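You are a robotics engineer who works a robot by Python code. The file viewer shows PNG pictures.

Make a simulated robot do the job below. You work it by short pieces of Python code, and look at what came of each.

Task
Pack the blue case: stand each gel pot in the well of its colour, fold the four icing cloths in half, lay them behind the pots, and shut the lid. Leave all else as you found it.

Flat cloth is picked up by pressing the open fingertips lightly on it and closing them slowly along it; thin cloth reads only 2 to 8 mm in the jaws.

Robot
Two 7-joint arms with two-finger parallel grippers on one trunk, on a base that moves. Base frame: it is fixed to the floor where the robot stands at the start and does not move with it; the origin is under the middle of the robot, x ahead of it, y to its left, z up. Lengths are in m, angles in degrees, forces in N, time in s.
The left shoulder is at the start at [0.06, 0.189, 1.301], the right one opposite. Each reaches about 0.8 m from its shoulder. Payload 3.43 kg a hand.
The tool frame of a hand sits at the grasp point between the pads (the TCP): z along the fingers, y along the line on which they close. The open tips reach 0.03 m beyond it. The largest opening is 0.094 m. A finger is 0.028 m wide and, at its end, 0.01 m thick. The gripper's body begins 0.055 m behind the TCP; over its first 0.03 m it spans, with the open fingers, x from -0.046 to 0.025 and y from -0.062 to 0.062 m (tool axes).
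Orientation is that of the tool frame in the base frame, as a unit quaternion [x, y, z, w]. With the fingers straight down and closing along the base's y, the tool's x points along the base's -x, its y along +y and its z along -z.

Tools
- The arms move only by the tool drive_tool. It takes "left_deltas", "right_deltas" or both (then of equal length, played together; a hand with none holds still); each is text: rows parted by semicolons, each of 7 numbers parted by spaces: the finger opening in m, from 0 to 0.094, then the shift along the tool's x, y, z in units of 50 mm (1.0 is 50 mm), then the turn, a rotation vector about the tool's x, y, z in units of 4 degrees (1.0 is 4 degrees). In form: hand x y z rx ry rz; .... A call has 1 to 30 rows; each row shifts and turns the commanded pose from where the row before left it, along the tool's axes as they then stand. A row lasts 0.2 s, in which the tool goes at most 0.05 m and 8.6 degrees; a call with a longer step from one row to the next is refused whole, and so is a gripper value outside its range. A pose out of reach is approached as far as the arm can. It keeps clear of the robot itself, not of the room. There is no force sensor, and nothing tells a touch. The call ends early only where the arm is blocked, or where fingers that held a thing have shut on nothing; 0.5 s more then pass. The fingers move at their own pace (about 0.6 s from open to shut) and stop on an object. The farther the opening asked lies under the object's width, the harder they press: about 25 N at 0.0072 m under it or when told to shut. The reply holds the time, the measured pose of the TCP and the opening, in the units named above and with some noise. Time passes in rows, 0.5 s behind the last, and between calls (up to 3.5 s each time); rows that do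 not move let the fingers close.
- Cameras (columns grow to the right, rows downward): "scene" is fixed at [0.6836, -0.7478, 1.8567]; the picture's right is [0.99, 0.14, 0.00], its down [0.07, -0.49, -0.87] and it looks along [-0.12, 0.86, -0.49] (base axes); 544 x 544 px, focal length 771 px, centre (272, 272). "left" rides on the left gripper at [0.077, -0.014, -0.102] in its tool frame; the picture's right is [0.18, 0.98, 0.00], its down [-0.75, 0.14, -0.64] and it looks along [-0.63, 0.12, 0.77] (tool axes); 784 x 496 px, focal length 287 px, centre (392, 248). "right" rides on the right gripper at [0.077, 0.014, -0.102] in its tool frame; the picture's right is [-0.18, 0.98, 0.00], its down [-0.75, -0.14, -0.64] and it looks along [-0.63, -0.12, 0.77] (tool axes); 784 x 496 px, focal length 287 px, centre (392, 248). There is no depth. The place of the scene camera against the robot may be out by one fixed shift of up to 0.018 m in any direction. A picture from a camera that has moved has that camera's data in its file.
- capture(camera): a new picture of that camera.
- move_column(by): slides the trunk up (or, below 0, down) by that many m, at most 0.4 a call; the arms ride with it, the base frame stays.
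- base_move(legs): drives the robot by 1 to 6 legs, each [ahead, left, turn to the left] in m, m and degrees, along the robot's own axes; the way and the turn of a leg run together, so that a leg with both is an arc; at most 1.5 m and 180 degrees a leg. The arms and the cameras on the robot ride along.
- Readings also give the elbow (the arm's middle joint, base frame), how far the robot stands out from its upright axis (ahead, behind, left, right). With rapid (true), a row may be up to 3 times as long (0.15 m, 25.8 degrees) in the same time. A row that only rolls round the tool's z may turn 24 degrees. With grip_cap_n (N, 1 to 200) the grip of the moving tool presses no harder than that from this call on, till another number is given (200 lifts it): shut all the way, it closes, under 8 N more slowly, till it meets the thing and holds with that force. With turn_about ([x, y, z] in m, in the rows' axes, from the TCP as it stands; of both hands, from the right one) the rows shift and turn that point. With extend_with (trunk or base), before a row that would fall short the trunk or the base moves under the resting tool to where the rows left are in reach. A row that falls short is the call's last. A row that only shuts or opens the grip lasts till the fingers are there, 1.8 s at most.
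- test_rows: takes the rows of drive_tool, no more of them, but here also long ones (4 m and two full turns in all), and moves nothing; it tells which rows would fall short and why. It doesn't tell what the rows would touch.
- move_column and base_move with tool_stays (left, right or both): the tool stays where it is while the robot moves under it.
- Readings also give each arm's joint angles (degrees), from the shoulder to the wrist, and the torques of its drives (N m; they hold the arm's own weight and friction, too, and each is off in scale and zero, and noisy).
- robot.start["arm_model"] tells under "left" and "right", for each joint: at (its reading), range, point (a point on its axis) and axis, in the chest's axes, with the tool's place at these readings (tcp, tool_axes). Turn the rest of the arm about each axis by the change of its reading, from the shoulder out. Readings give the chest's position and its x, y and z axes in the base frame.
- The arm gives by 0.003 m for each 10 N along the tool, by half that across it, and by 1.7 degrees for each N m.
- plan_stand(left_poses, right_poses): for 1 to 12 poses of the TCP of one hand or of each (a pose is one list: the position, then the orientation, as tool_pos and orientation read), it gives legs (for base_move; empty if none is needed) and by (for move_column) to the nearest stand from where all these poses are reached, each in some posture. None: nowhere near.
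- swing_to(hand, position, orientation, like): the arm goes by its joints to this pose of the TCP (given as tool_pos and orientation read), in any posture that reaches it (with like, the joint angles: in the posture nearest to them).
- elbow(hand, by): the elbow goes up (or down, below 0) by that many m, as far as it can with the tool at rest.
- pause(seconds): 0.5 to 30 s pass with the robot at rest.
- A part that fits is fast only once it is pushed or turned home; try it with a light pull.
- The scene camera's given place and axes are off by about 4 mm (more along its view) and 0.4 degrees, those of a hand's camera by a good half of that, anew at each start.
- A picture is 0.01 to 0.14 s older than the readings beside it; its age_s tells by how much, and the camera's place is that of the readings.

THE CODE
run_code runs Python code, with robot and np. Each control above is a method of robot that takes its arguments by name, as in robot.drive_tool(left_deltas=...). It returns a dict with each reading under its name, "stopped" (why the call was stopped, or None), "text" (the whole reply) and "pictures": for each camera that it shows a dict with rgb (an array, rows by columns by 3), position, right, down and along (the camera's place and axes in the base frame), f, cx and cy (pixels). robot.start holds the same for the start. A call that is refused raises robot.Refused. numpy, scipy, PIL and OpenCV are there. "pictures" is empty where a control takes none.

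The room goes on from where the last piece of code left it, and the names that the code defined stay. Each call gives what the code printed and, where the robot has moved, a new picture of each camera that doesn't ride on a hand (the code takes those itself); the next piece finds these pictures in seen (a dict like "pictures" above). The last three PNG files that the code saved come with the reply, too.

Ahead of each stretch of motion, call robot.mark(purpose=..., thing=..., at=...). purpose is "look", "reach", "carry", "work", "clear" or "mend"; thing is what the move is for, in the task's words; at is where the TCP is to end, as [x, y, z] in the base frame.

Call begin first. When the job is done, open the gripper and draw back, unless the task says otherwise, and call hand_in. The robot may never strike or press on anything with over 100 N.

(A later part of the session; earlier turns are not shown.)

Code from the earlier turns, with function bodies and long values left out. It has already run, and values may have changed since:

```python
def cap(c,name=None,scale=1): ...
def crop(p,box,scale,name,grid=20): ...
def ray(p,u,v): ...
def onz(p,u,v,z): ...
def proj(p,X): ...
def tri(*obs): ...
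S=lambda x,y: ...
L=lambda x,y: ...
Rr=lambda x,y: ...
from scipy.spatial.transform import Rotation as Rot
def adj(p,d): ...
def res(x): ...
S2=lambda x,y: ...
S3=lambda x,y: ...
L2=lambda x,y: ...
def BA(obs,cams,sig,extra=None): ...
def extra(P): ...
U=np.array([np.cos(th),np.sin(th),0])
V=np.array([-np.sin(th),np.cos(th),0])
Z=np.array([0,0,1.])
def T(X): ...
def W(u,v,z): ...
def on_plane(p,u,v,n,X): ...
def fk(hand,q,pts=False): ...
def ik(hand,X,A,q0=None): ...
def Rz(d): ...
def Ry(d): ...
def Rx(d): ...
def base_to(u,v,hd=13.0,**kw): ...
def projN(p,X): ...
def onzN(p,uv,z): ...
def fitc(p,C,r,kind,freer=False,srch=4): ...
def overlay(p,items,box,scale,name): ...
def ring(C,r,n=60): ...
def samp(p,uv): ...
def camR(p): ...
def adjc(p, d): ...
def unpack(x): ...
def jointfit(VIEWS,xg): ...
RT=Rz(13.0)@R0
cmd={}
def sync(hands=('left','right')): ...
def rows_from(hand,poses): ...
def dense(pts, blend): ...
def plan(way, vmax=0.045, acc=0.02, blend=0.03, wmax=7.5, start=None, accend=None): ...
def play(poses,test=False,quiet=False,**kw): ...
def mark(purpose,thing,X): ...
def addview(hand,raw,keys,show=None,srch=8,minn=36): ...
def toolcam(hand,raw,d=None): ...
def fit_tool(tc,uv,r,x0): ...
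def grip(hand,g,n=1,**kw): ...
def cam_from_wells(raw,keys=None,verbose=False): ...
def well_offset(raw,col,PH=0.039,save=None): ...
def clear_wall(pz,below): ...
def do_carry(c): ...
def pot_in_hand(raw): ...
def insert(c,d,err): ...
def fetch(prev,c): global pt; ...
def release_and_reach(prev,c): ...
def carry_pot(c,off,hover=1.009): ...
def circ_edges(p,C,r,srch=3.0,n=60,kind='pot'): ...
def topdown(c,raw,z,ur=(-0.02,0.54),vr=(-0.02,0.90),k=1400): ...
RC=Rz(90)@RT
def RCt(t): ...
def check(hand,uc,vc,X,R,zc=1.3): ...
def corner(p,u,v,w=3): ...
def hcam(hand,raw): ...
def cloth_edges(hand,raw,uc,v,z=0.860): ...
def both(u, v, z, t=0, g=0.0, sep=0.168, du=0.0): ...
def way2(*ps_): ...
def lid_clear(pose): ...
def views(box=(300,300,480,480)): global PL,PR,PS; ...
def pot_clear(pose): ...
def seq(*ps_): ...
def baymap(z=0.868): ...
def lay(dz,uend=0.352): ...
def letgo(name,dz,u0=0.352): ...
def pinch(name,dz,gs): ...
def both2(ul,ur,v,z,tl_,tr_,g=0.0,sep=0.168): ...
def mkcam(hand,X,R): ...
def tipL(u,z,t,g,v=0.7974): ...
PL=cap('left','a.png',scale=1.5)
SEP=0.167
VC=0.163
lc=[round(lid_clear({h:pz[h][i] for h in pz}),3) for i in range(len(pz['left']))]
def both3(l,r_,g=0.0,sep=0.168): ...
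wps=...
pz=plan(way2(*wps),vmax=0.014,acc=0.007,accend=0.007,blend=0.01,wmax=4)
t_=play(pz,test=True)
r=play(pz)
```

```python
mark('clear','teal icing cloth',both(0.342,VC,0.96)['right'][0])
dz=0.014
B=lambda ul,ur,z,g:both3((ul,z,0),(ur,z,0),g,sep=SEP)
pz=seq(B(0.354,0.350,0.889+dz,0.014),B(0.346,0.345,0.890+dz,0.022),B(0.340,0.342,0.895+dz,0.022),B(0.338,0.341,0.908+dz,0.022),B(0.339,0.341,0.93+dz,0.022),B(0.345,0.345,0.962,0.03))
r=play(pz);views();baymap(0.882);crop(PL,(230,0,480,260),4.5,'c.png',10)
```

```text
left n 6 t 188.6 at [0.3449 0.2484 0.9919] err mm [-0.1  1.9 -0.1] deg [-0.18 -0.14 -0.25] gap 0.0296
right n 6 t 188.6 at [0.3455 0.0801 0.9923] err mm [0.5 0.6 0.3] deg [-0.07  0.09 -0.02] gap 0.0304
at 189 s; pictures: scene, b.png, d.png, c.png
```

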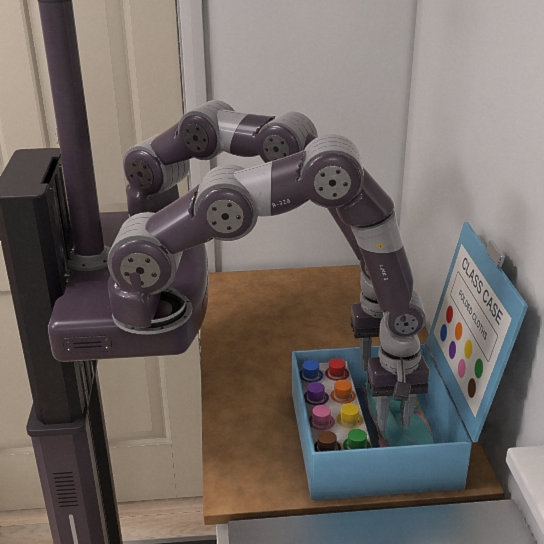

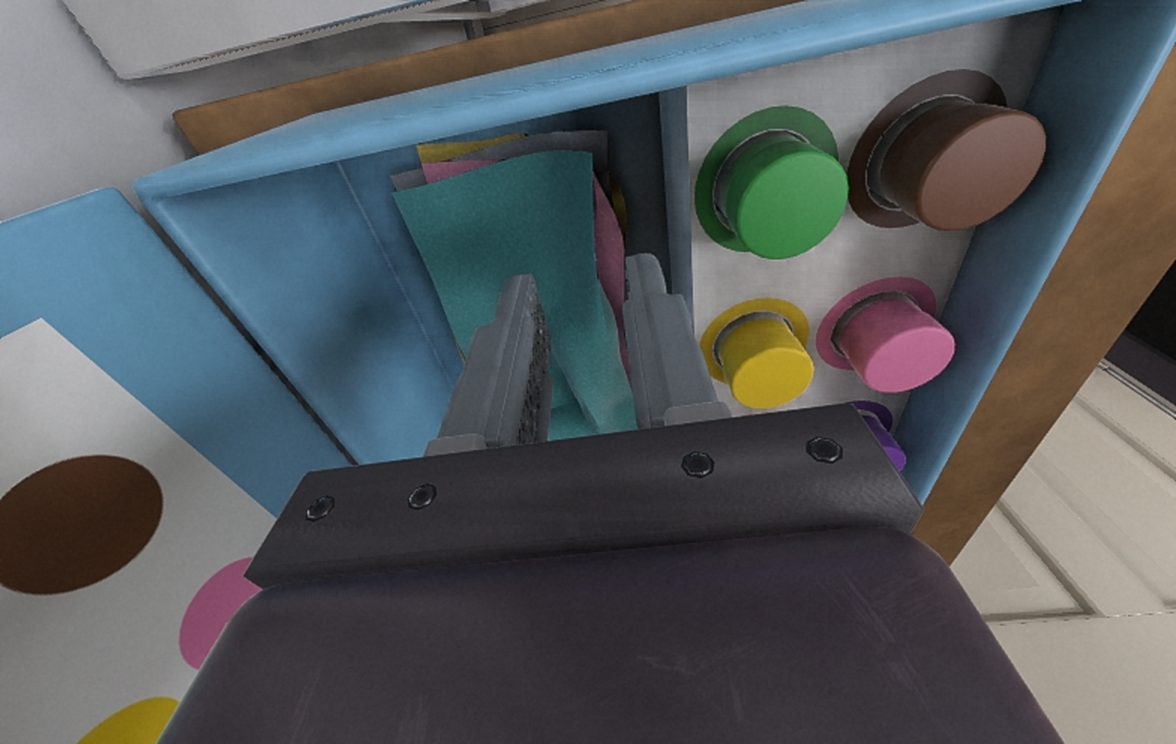

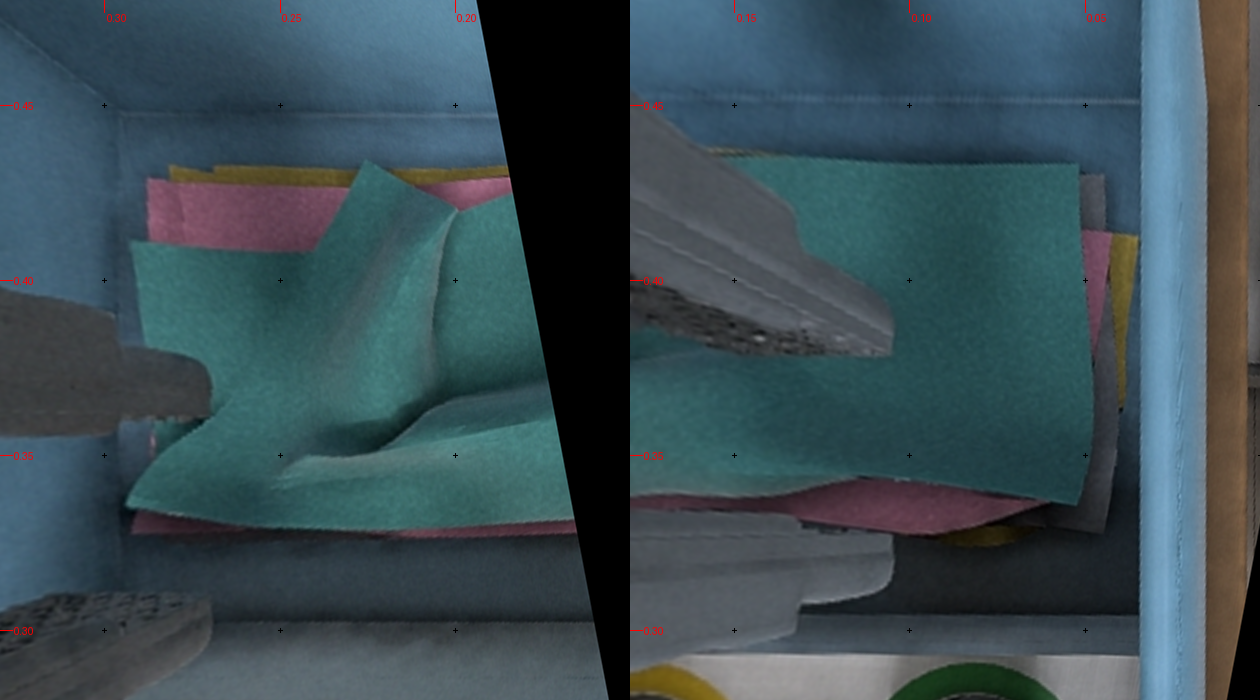

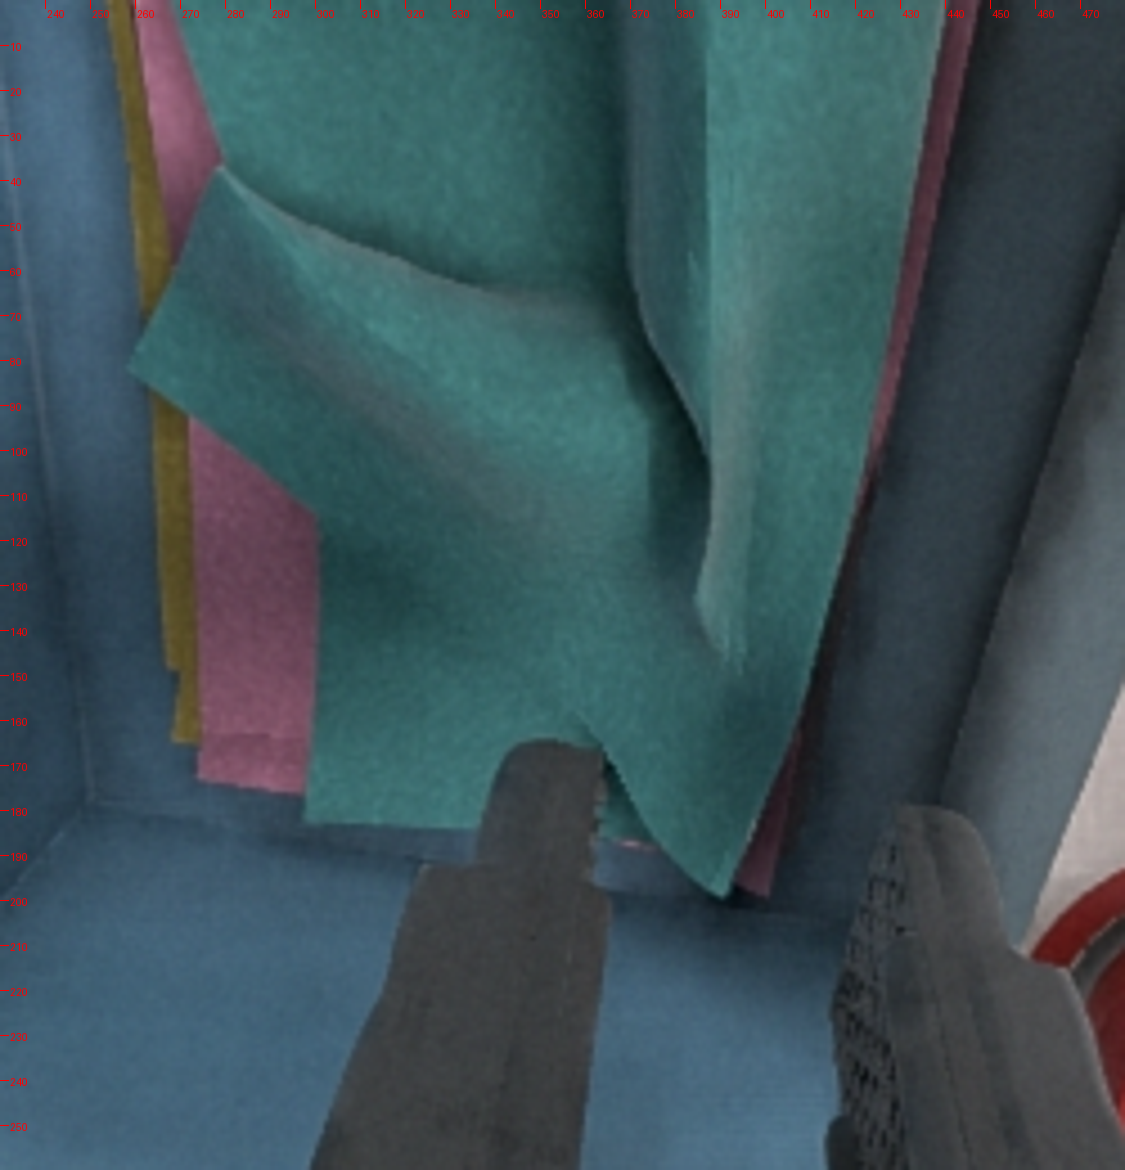

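```python
cA=mkcam('left',W(0.3589,0.248,0.932),RC);cB=hcam('left',PL)
for n,a,b in (('corner',(373/1.5,174/1.5),(230+129/4.5,369/4.5)),('crest',(403/1.5,76/1.5),(230+220/4.5,165/4.5)),('low corner',(445/1.5,341/1.5),(230+305/4.5,822/4.5)),('pink corner',(402/1.5,326/1.5),(230+198/4.5,779/4.5)),('yellow',(387/1.5,309/1.5),(230+172/4.5,742/4.5))):
    X,e=tri((cA,*a),(cB,*b));print(n,T(X),e)
def Rlean(t,l): return Rot.from_rotvec(U*np.radians(l)).as_matrix()@RCt(t)
RM=Rlean(-4,10);print(Rz(-13)@RM)
GM=0.092
def rear(u,v,z,R=RM,g=GM):
    # pose that puts the near edge of the rear fingertip at (u,v,z)
    return (W(u,v,z)-R@np.array([0.014,-(g/2+0.005),0.03]),R,g)
for v in (0.212,0.27):
    X,R,g=rear(0.417,v,0.882)
    print(v,[np.round(T(X+R@np.array(p)),3).tolist() for p in ((-.014,-.051,.03),(0.014,.051,.03),(0,.063,.01),(-.025,.062,-.055),(-.025,-.062,-.055),(.025,.062,-.055),(-.046,0,-.065),(.099,-.015,-.10))])
def RTt(t): return Rot.from_rotvec(-V*np.radians(t)).as_matrix()@RT
```

```text
corner [0.4271 0.2216 0.8996] [array([-2. , -0.8]), array([1.4, 0.7])]
crest [0.418  0.1978 0.8915] [array([1.7, 1.4]), array([-1.2, -1.1])]
low corner [0.4127 0.2956 0.8772] [array([0.5, 0. ]), array([-0.4, -0. ])]
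pink corner [0.4301 0.2894 0.8793] [array([-0., -0.]), array([-0., -0.])]
yellow [0.4368 0.286  0.8738] [array([1.4, 0.3]), array([-1.1, -0.3])]
[[-0.     -0.9976 -0.0698]
 [-0.9848 -0.0121  0.1732]
 [-0.1736  0.0687 -0.9824]]
0.212 [[0.417, 0.24, 0.887], [0.315, 0.211, 0.889], [0.305, 0.221, 0.912], [0.31, 0.234, 0.98], [0.434, 0.236, 0.972], [0.31, 0.185, 0.971], [0.373, 0.254, 0.989], [0.39, 0.105, 0.997]]
0.27 [[0.417, 0.298, 0.887], [0.315, 0.269, 0.889], [0.305, 0.279, 0.912], [0.31, 0.292, 0.98], [0.434, 0.294, 0.972], [0.31, 0.243, 0.971], [0.373, 0.312, 0.989], [0.39, 0.163, 0.997]]
at 189 s; pictures: none, as the robot has not moved
```

```python
def tipR(u,v,z,R,g): return (W(u,v,z)-R[:,2]*0.03,R,g)
XL=cmd['left'][0]
way={'right':[tipR(0.348,0.07,1.06,Rz(-15)@RC,0.05),tipR(0.38,0.05,1.17,Rot.from_rotvec(-V*np.radians(12)).as_matrix()@Rz(25)@RT,0.075),tipR(0.42,0.05,1.24,RTt(22),0.085)],
     'left':[(XL+U*0.012,Rlean(-1,1),0.05),rear(0.415,0.213,0.935,Rlean(-3,7),GM),rear(0.415,0.212,0.905)]}
pz=plan(way,vmax=0.04,acc=0.015,accend=0.012,blend=[0.03,0.02]);t_=play(pz,test=True)
for i in range(len(pz['left'])):
    X,R,g=pz['left'][i];print(T(X+R@np.array([0,g/2+.017,.01])),T(X+R@np.array([0,g/2+.01,.03])),round(g,3),T(pz['right'][i][0]))
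```

```text
16 left hand would fall short: row 13 (row 13: joint 6 at its end (1 is at the shoulder); short by 0.004 m and 0.0 degrees; no clear posture reaches the last pose from here; it does with the base 0.1 m ahead and 0.0 to the left; it does with the tool turned by [3.0, -14.0, -3.0] degrees about the base axes; with extend_with the robot looks for a place from which the rows are in reach)
[0.313  0.2465 0.982 ] [0.32   0.2465 0.962 ] 0.03 [0.3453 0.0784 1.0034]
[0.3131 0.2465 0.982 ] [0.3201 0.2465 0.962 ] 0.031 [0.3461 0.0759 1.0291]
[0.3135 0.2464 0.982 ] [0.3204 0.2465 0.962 ] 0.036 [0.3474 0.0722 1.0671]
[0.3137 0.2423 0.9785] [0.3203 0.2427 0.9584] 0.052 [0.3504 0.0685 1.0963]
[0.3102 0.2381 0.9749] [0.3166 0.2392 0.9547] 0.065 [0.3531 0.0661 1.1111]
[0.3085 0.2353 0.9724] [0.3148 0.2367 0.9522] 0.071 [0.3566 0.0633 1.1264]
[0.3085 0.2353 0.9724] [0.3148 0.2367 0.9522] 0.071 [0.3602 0.0606 1.1416]
[0.3085 0.2353 0.9724] [0.3148 0.2367 0.9522] 0.071 [0.3638 0.0578 1.1569]
[0.3085 0.2353 0.9724] [0.3148 0.2367 0.9522] 0.071 [0.3674 0.055  1.1722]
[0.3059 0.2314 0.9685] [0.3121 0.2332 0.9483] 0.079 [0.371  0.0523 1.1871]
[0.3016 0.2251 0.9578] [0.3075 0.2277 0.9376] 0.092 [0.3761 0.0506 1.2022]
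[0.3025 0.2217 0.9426] [0.3082 0.225  0.9225] 0.092 [0.3852 0.05   1.2216]
[0.3026 0.2214 0.9396] [0.3082 0.2248 0.9194] 0.092 [0.3945 0.05   1.2399]
[0.3026 0.2212 0.9371] [0.3083 0.2246 0.917 ] 0.092 [0.402  0.05   1.2547]
[0.3027 0.221  0.9355] [0.3083 0.2245 0.9154] 0.092 [0.4068 0.05   1.264 ]
[0.3027 0.2209 0.9349] [0.3083 0.2245 0.9148] 0.092 [0.4088 0.05   1.2678]
at 189 s; pictures: scene
```

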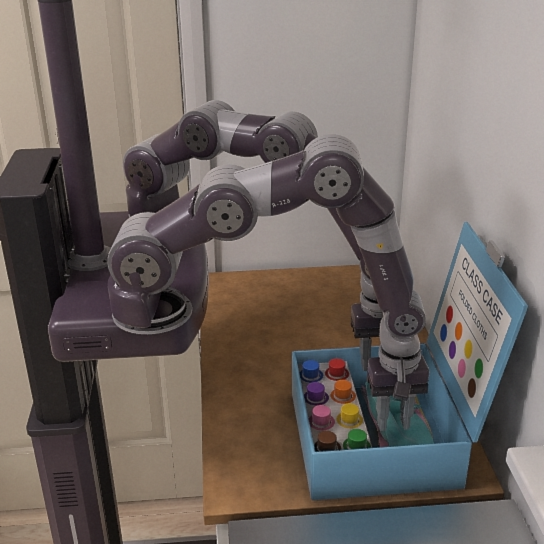

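```python
XR=cmd['right'][0]
way={'left':[tipR(0.343,0.252,1.02,RC,0.04),tipR(0.30,0.42,1.06,RC,0.07),tipR(0.25,0.53,1.08,RC,0.094)],
     'right':[tipR(0.35,0.085,0.966,RC,0.04),rear(0.4185,0.213,0.955,Rlean(-3,8),0.088),rear(0.4185,0.215,0.907)]}
pz=plan(way,vmax=0.04,acc=0.015,accend=0.012,blend=[0.03,0.025]);t_=play(pz,test=True)
for i in range(len(pz['left'])):
    X,R,g=pz['right'][i];print(T(X+R@np.array([0,g/2+.017,.01])),T(X+R@np.array([0,g/2+.01,.03])),round(g,3),T(X),T(pz['left'][i][0]))
```

```text
12 every row is in reach
[0.313  0.0797 0.9822] [0.32   0.0797 0.9622] 0.03 [0.3452 0.0797 0.9922] [0.3446 0.2475 1.003 ]
[0.3131 0.0818 0.9833] [0.3201 0.0818 0.9633] 0.033 [0.3467 0.0818 0.9933] [0.3436 0.2504 1.0278]
[0.3128 0.107  0.9851] [0.3197 0.1074 0.9651] 0.047 [0.3533 0.1069 0.9948] [0.3376 0.2729 1.0544]
[0.3118 0.1346 0.9844] [0.3184 0.1356 0.9643] 0.057 [0.3576 0.1342 0.9935] [0.3287 0.3077 1.0633]
[0.3112 0.1597 0.9837] [0.3176 0.1613 0.9636] 0.066 [0.3614 0.1591 0.9923] [0.3198 0.3426 1.0716]
[0.3106 0.1849 0.9832] [0.3168 0.1869 0.963 ] 0.075 [0.3653 0.1841 0.9911] [0.3109 0.3775 1.0799]
[0.3084 0.2125 0.98  ] [0.3143 0.2153 0.9599] 0.087 [0.3694 0.2116 0.9868] [0.3015 0.4122 1.088 ]
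[0.3077 0.2237 0.9572] [0.3135 0.2269 0.9371] 0.09 [0.3704 0.2227 0.9633] [0.2882 0.446  1.0947]
[0.3071 0.2238 0.9492] [0.3128 0.2271 0.9291] 0.091 [0.3701 0.2228 0.955 ] [0.2731 0.4792 1.1008]
[0.3066 0.2239 0.9427] [0.3123 0.2273 0.9226] 0.091 [0.3699 0.2229 0.9483] [0.2609 0.5061 1.1057]
[0.3063 0.2239 0.9386] [0.3119 0.2274 0.9185] 0.092 [0.3698 0.2229 0.9441] [0.2532 0.523  1.1087]
[0.3062 0.2239 0.9369] [0.3118 0.2275 0.9168] 0.092 [0.3697 0.223  0.9424] [0.25 0.53 1.11]
at 189 s; pictures: scene
```

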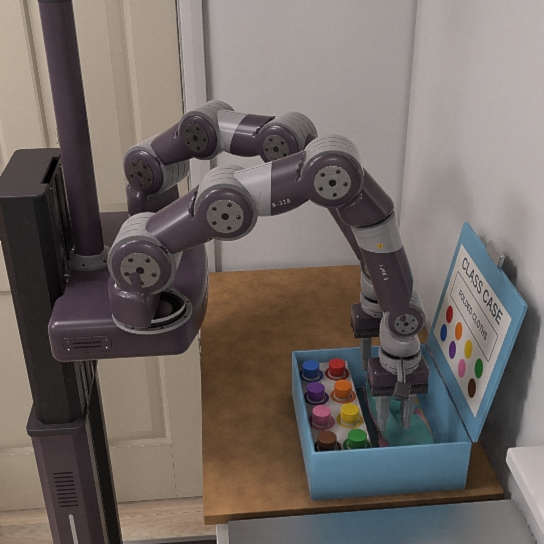

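```python
mark('mend','teal icing cloth',rear(0.4185,0.215,0.884)[0])
r=play(pz);print(r['right_joint torques'])
PR=cap('right','b.png',scale=1.5);crop(PR,(200,60,520,300),4,'c.png',10)
topdown(hcam('right',PR),PR,0.886,ur=(0.28,0.48),vr=(0.13,0.33),k=3500).save('d.png')
```

```text
left n 12 t 192.2 at [0.2501 0.5315 1.1091] err mm [ 0.1  1.5 -0.9] deg [-0.16  0.02 -0.02] gap 0.0928
right n 12 t 192.2 at [0.3707 0.2239 0.9426] err mm [0.9 0.9 0.2] deg [-0.31  0.05 -0.04] gap 0.0904
[0.52, -17.12, -7.86, -2.48, 0.07, 0.16, -0.09]
at 192 s; pictures: scene, b.png, c.png, d.png
```

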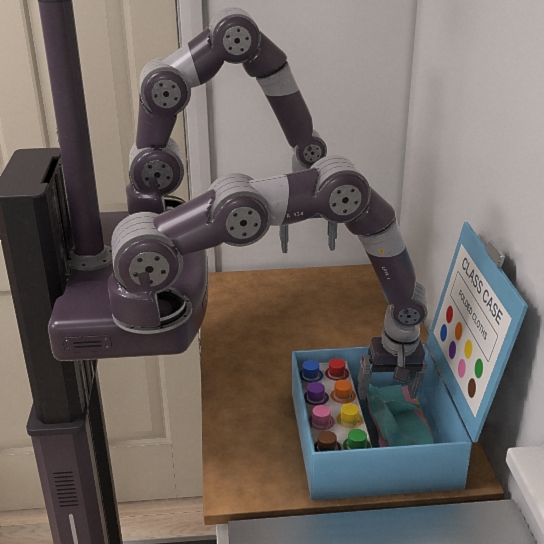

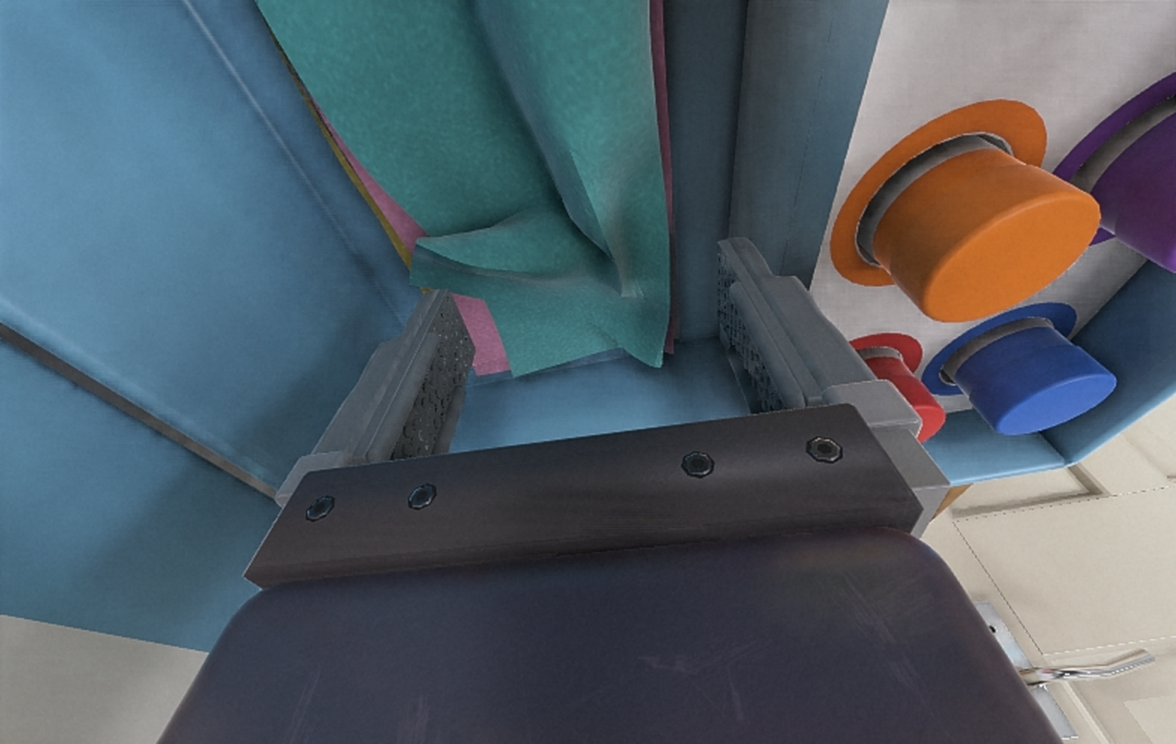

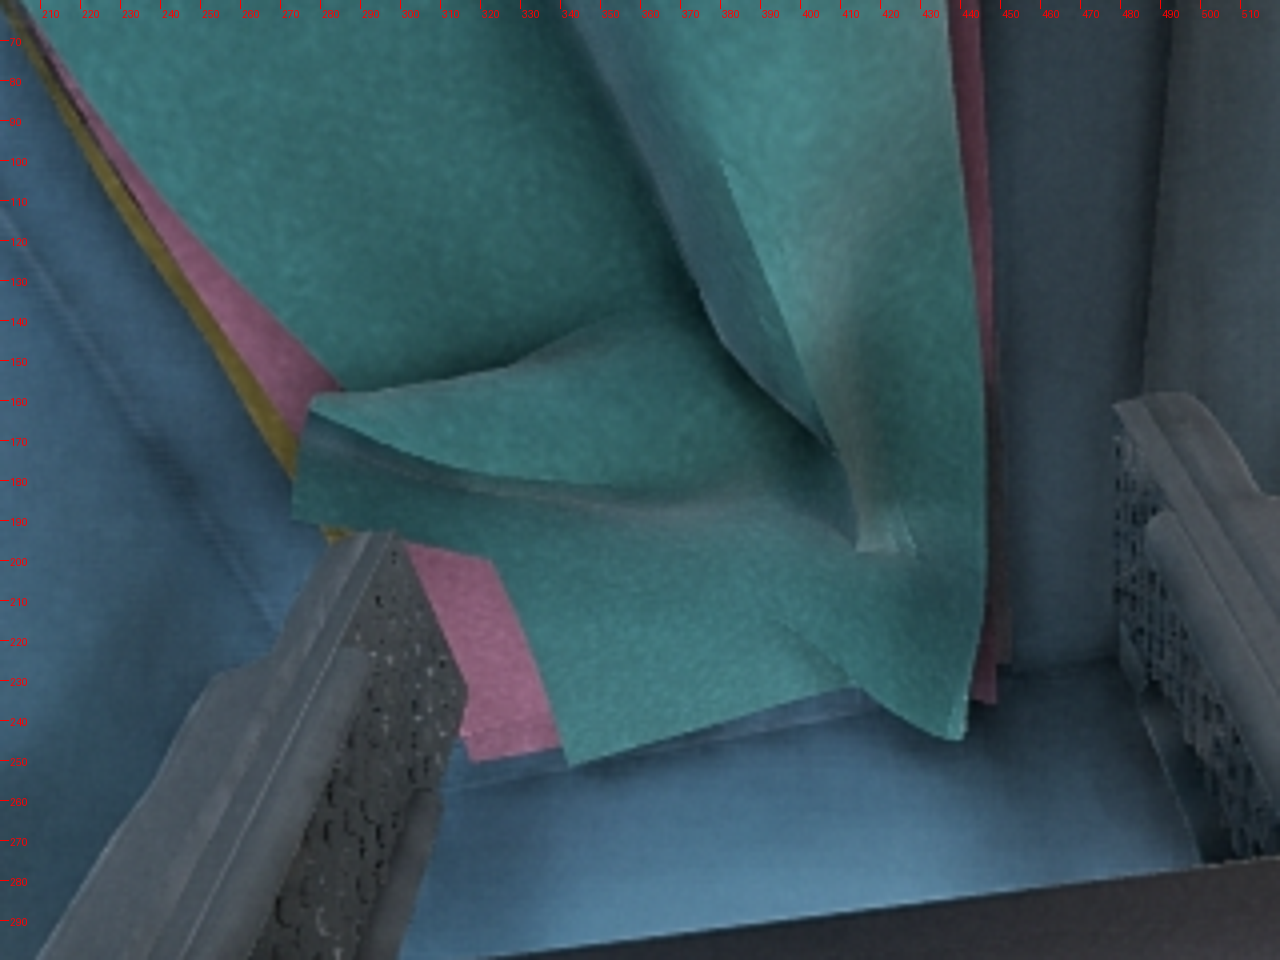

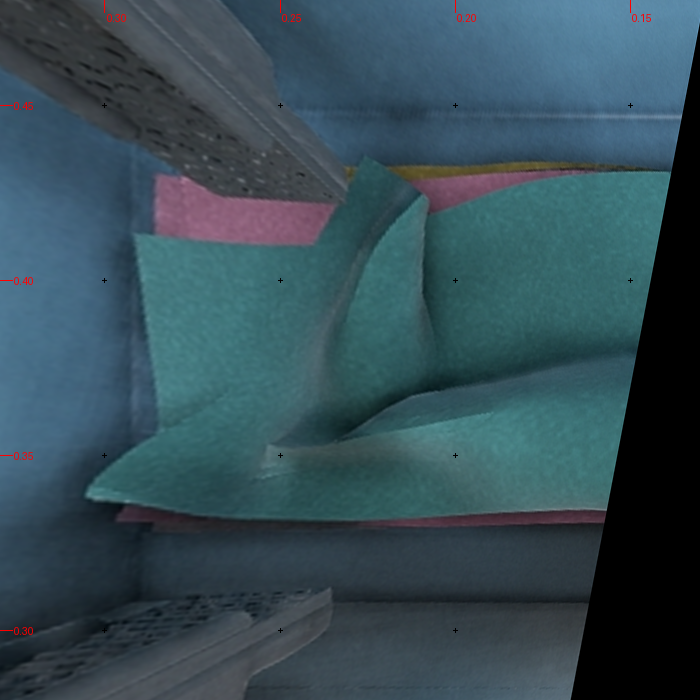

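```python
cR=hcam('right',PR);cB2=dict(cB);cB2['position']=cB['position']+U*0.004+V*0.002+Z*0.002
Q=lambda x,y:(200+x/4,60+y/4);Q2=lambda x,y:(230+x/4.5,y/4.5)
for n,a,b in (('corner',Q(293,520),Q2(129,369)),('crest',Q(312,397),Q2(220,165)),('low corner',Q(568,767),Q2(305,822)),('pink corner',Q(470,762),Q2(198,779)),('crease end',Q(960,741),Q2(724,898)),('junction',Q(493,560),Q2(318,516)),('pink crease end',Q(997,703),Q2(768,897))):
    X,e=tri((cR,*a),(cB2,*b));print(n,T(X),e)
PS=cap('scene','c.png');crop(PS,(350,360,450,455),11,'c.png',10)
```

```text
corner [0.4381 0.2282 0.8826] [array([-1.2,  0.1]), array([1.2, 0.6])]
crest [0.418  0.1995 0.9013] [array([-2.3,  0.1]), array([2. , 1.1])]
low corner [0.4153 0.2958 0.8824] [array([-0.4,  0. ]), array([0.4, 0.1])]
pink corner [0.4345 0.2928 0.8789] [array([-0.5,  0.1]), array([0.5, 0.1])]
crease end [0.3414 0.2852 0.9032] [array([-0.4,  0. ]), array([0.3, 0. ])]
junction [0.4118 0.2433 0.8825] [array([-1.2,  0.1]), array([1.1, 0.4])]
pink crease end [0.3326 0.29   0.892 ] [array([-0.4,  0.1]), array([0.4, 0. ])]
at 192 s; pictures: c.png
```

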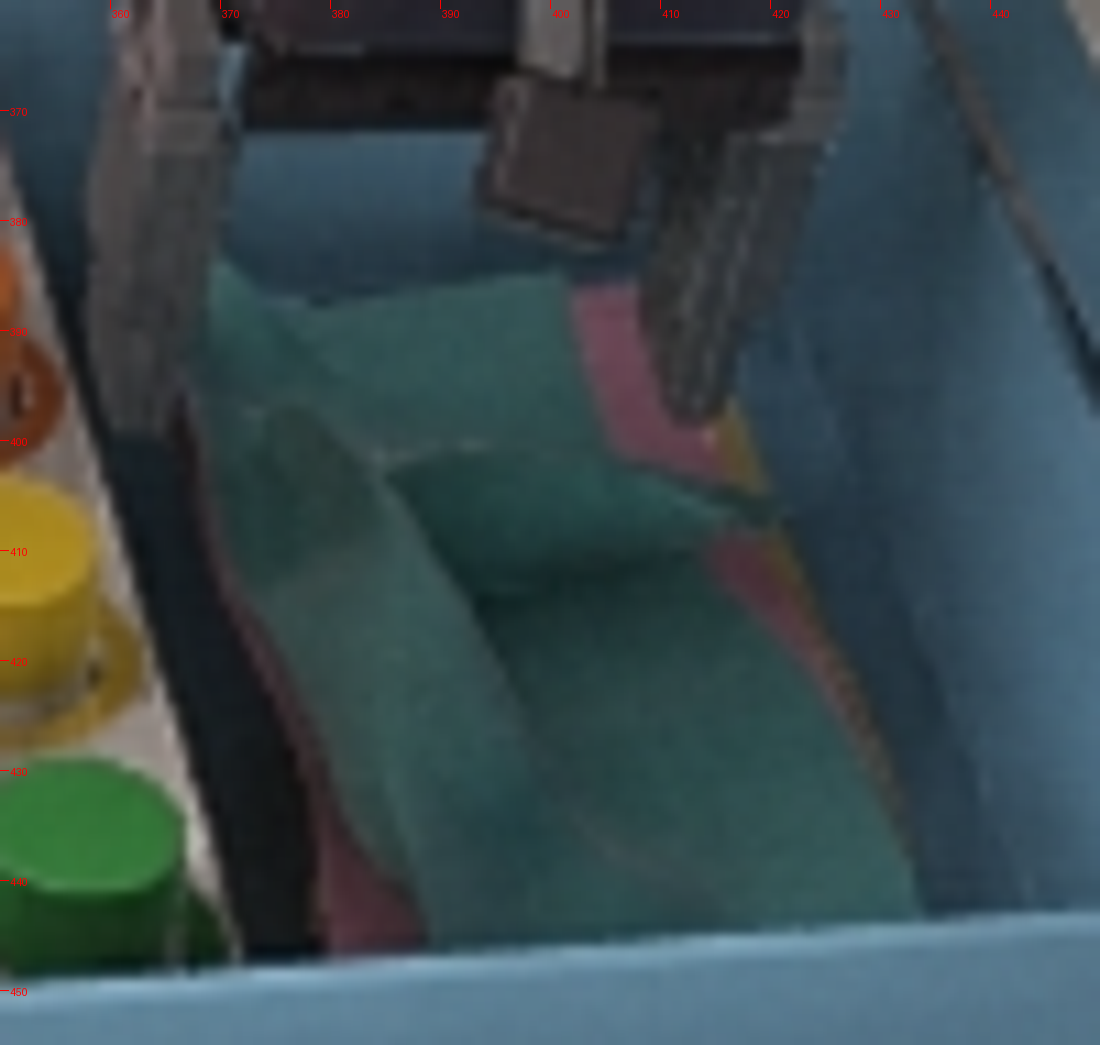

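```python
r=play({'right':[rear(0.417,0.217,0.899),rear(0.4155,0.220,0.889),rear(0.415,0.222,0.883),rear(0.415,0.223,0.880)]});print(r['right_joint torques'])
PR=cap('right','b.png',scale=1.5);crop(PR,(200,60,520,300),4,'c.png',10)
```

```text
right n 4 t 193.5 at [0.3671 0.2316 0.9157] err mm [0.9 0.6 0.3] deg [0.11 0.08 0.04] gap 0.0904
[-0.53, -16.82, -7.77, -2.34, 0.19, 0.1, -0.06]
at 193 s; pictures: scene, b.png, c.png
```

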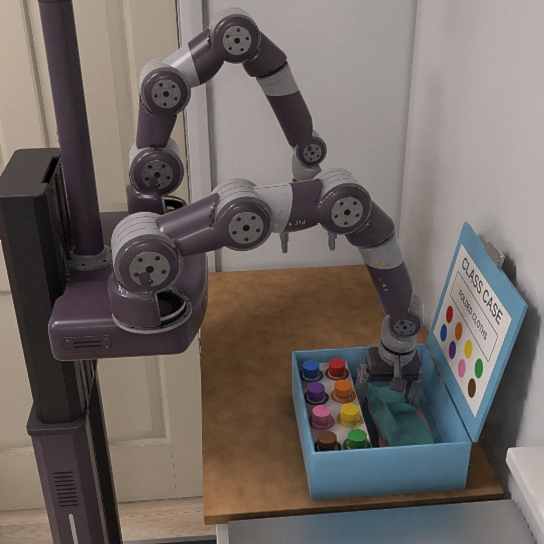

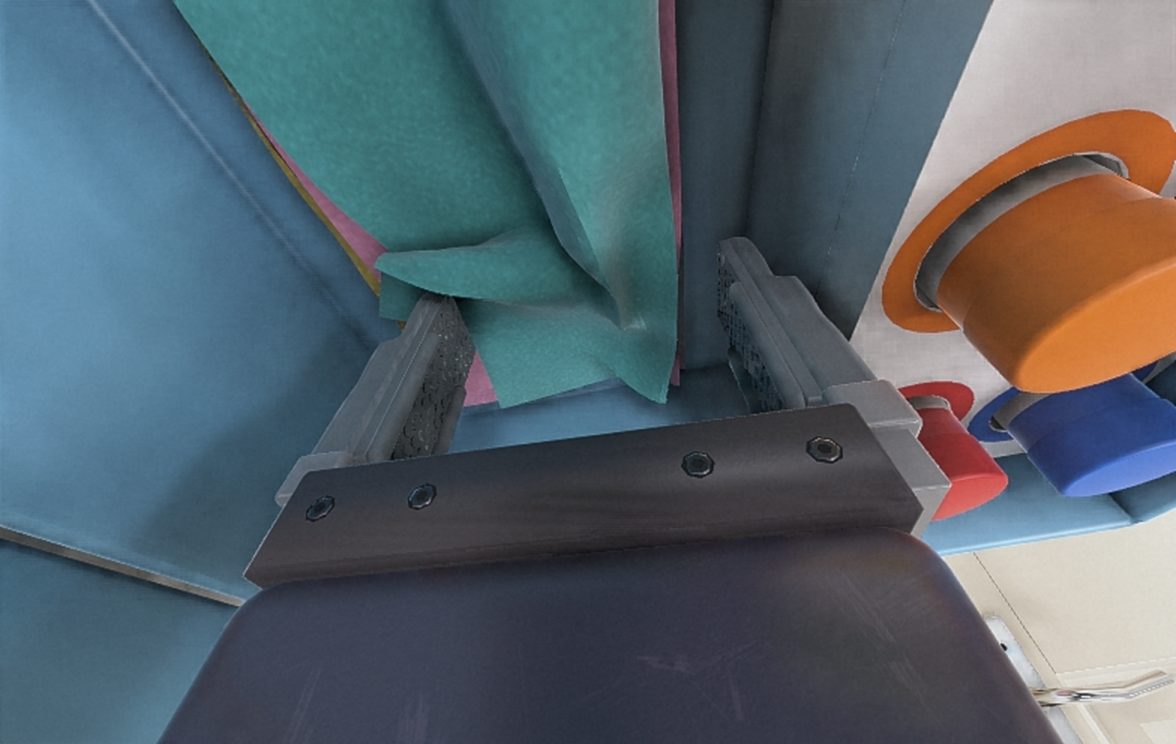

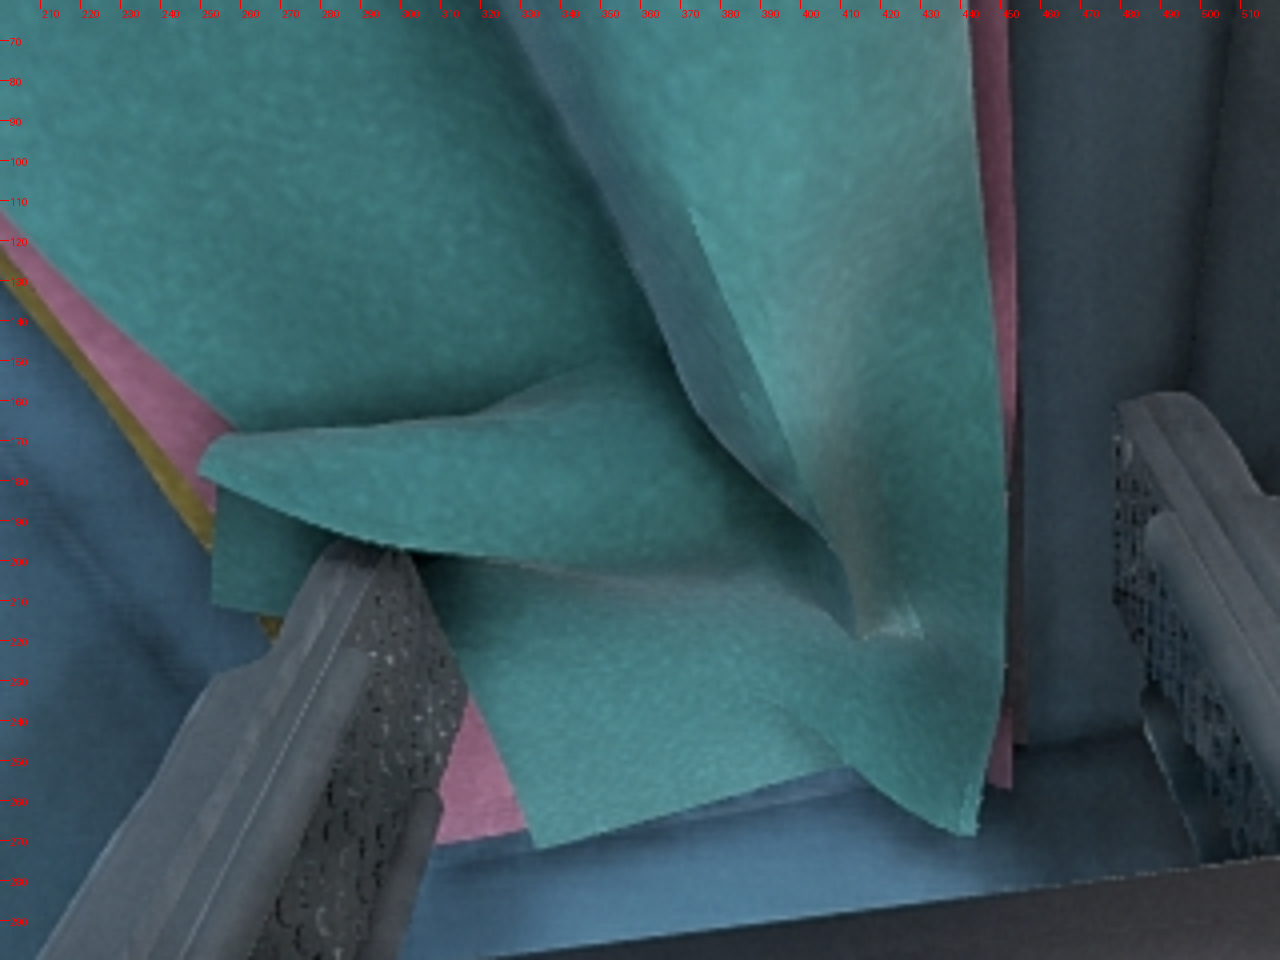

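```python
r=play({'right':[rear(0.415,0.226,0.879),rear(0.4145,0.233,0.8786),rear(0.414,0.241,0.8786),rear(0.4135,0.248,0.8786)]});print(r['right_joint torques'])
PR=cap('right','b.png',scale=1.5);crop(PR,(200,60,520,300),4,'c.png',10)
topdown(hcam('right',PR),PR,0.882,ur=(0.28,0.48),vr=(0.13,0.33),k=3500).save('d.png')
```

```text
right n 4 t 194.7 at [0.3656 0.2566 0.9147] err mm [0.9 0.7 0.7] deg [-0.05  0.1   0.04] gap 0.0904
[0.06, -17.12, -7.83, -2.38, 0.17, 0.11, -0.07]
at 195 s; pictures: scene, b.png, c.png, d.png
```

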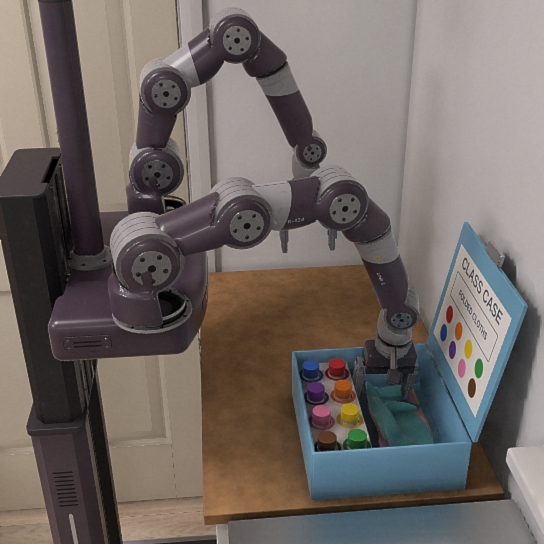

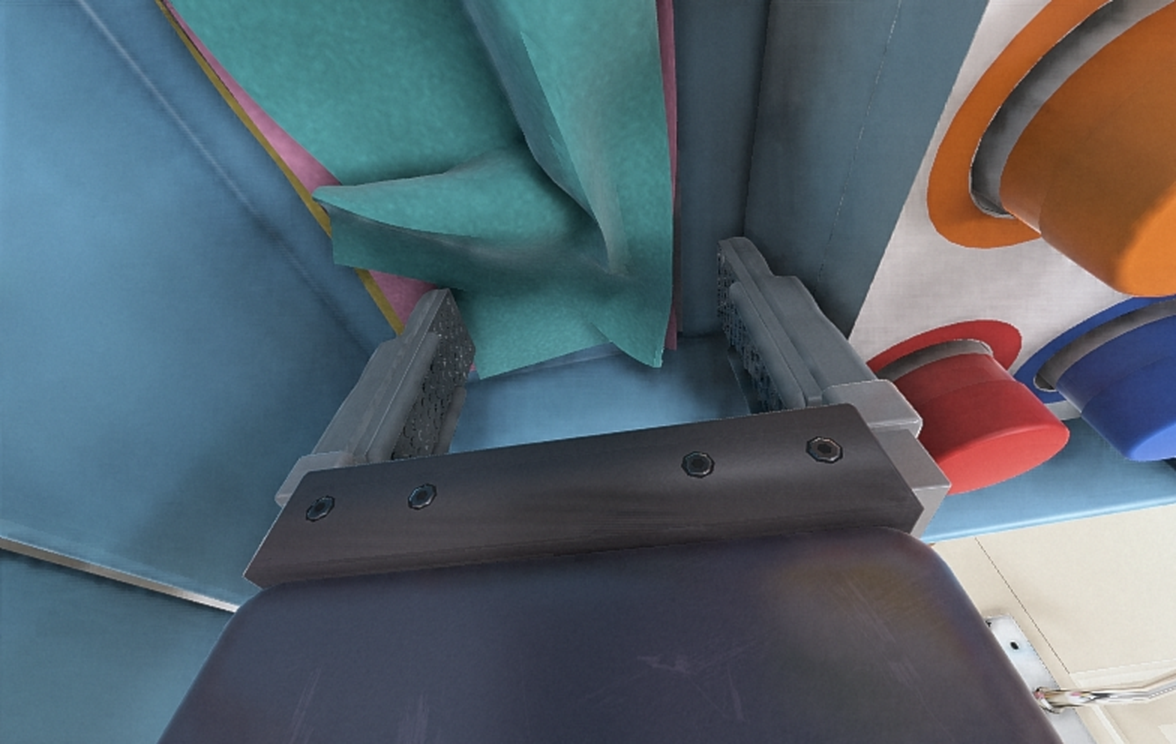

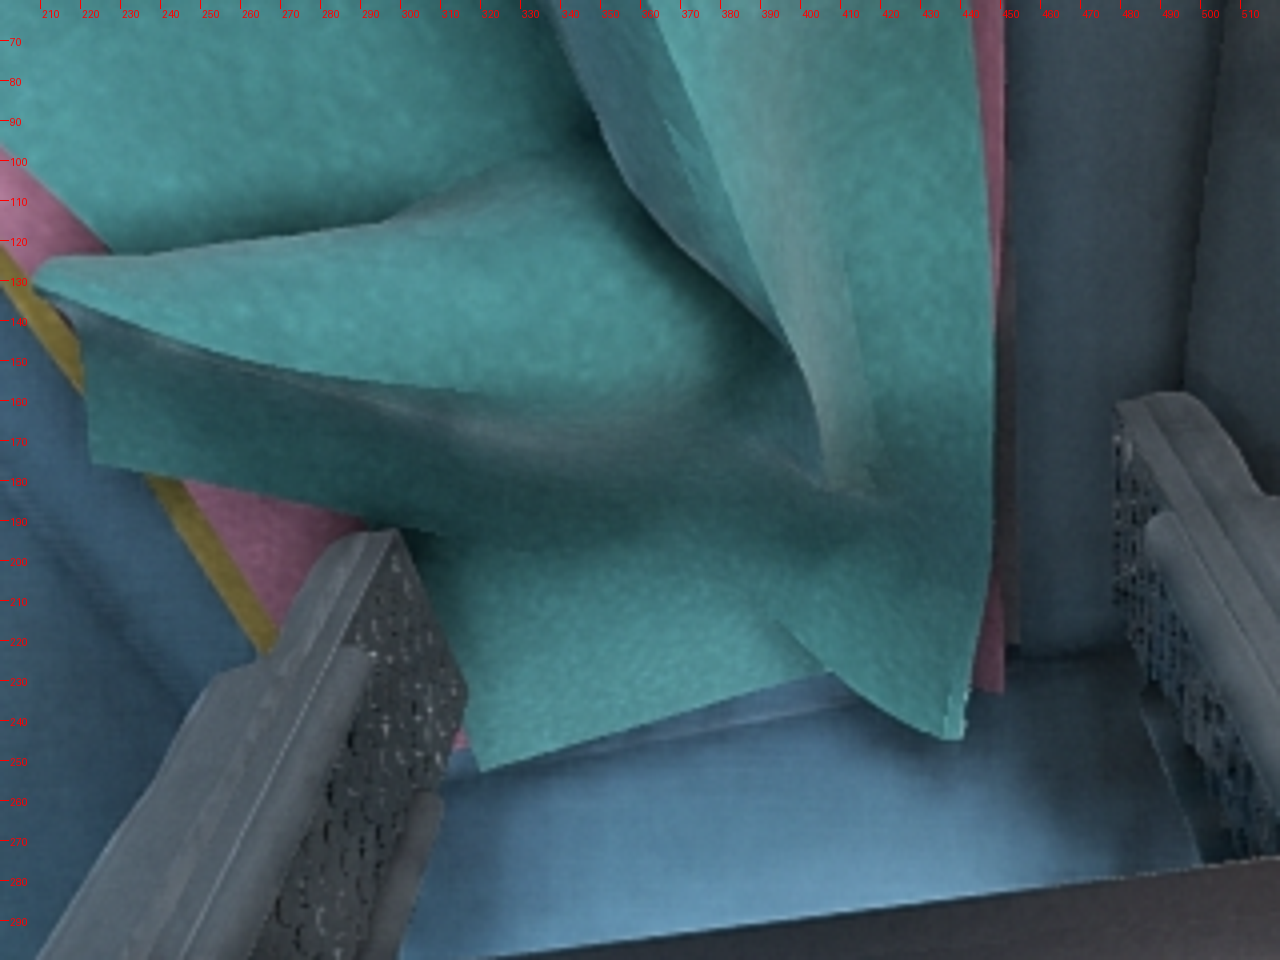

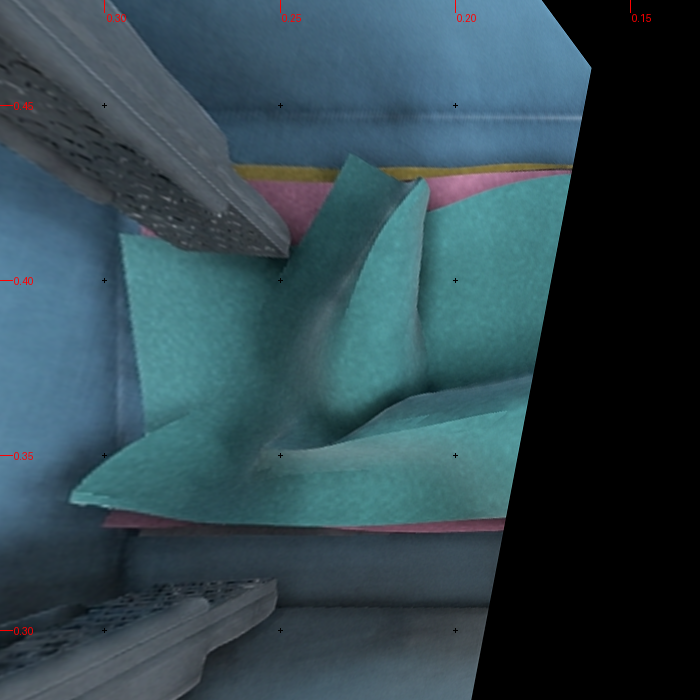

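```python
r=play({'right':[rear(0.4135,0.247,0.889),rear(0.4135,0.238,0.903),rear(0.4135,0.226,0.905),rear(0.4135,0.222,0.895),rear(0.4135,0.223,0.884),rear(0.4135,0.224,0.8785),rear(0.4135,0.2245,0.876)]});print(r['right_joint torques'])
PR=cap('right','b.png',scale=1.5);crop(PR,(200,60,520,300),4,'c.png',10)
```

```text
right n 7 t 196.3 at [0.3649 0.2329 0.9115] err mm [0.2 0.4 0.1] deg [ 0.1   0.1  -0.13] gap 0.0904
[0.22, -16.86, -7.72, -2.02, 0.17, 0.13, -0.06]
at 197 s; pictures: scene, b.png, c.png
```

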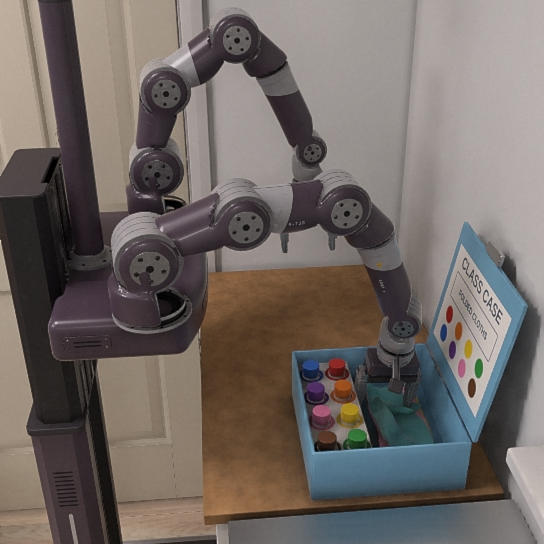

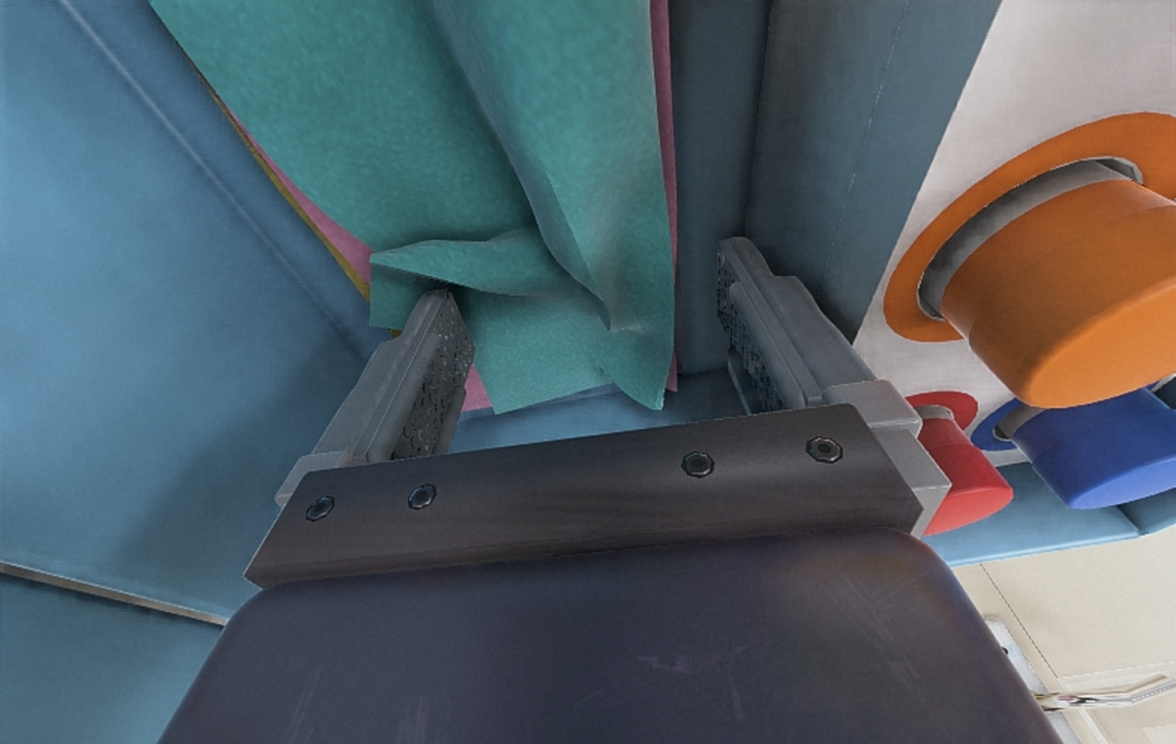

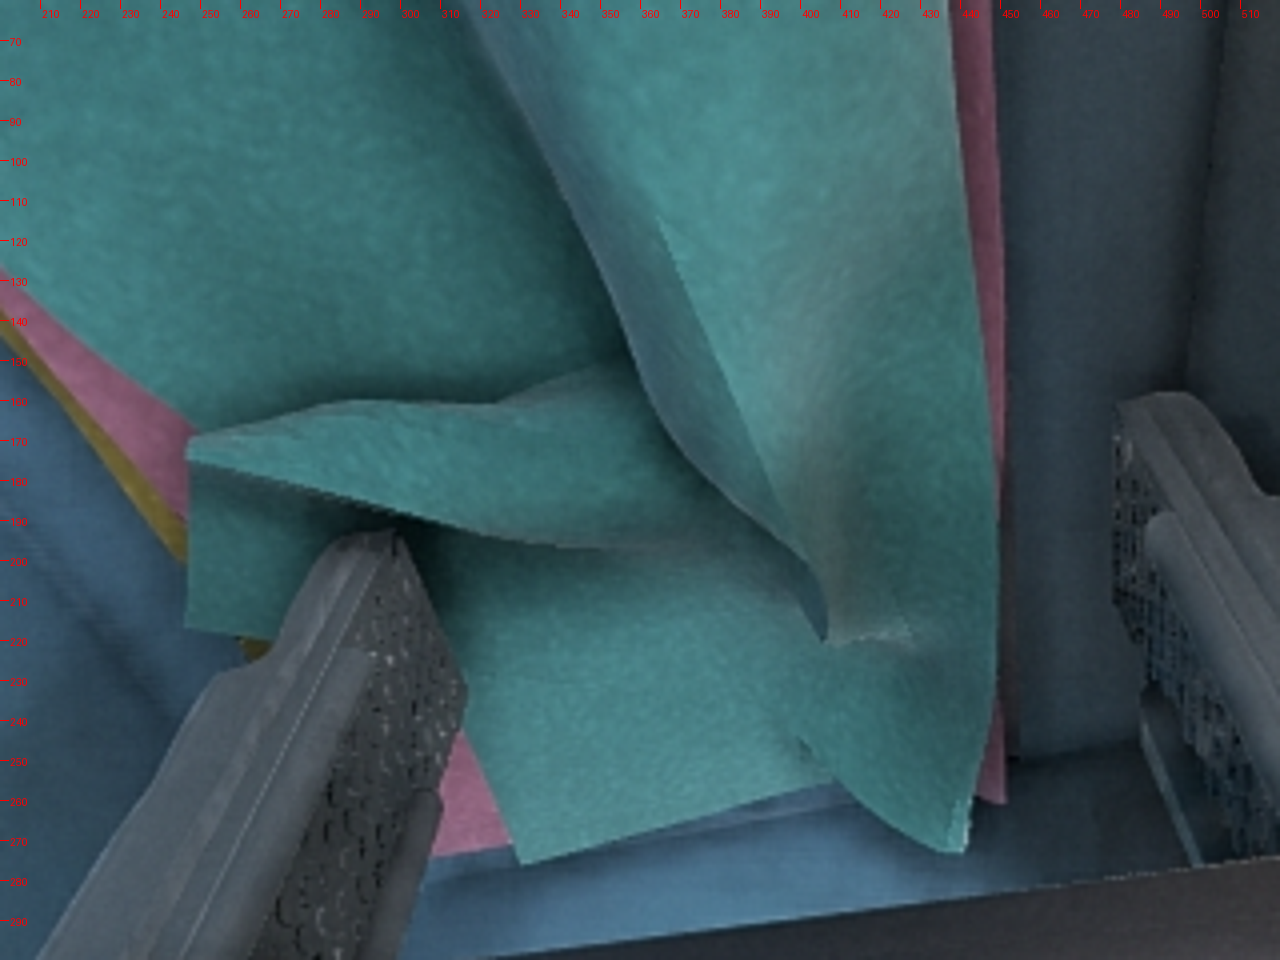

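```python
print(cmd)
PR=cap('right','b.png',scale=1.5);crop(PR,(200,60,520,300),4,'c.png',10)
PS=cap('scene','a.png',scale=2)
```

```text
{'left': [array([0.5564, 0.7407, 1.11  ]), array([[ 0.225 , -0.9744,  0.    ],
       [-0.9744, -0.225 , -0.    ],
       [ 0.    ,  0.    , -1.    ]]), 0.094], 'right': [array([0.7351, 0.4766, 0.9114]), array([[ 0.2215, -0.9693, -0.1069],
       [-0.9596, -0.2362,  0.1531],
       [-0.1736,  0.0687, -0.9824]]), 0.092]}
at 197 s; pictures: b.png, c.png, a.png
```

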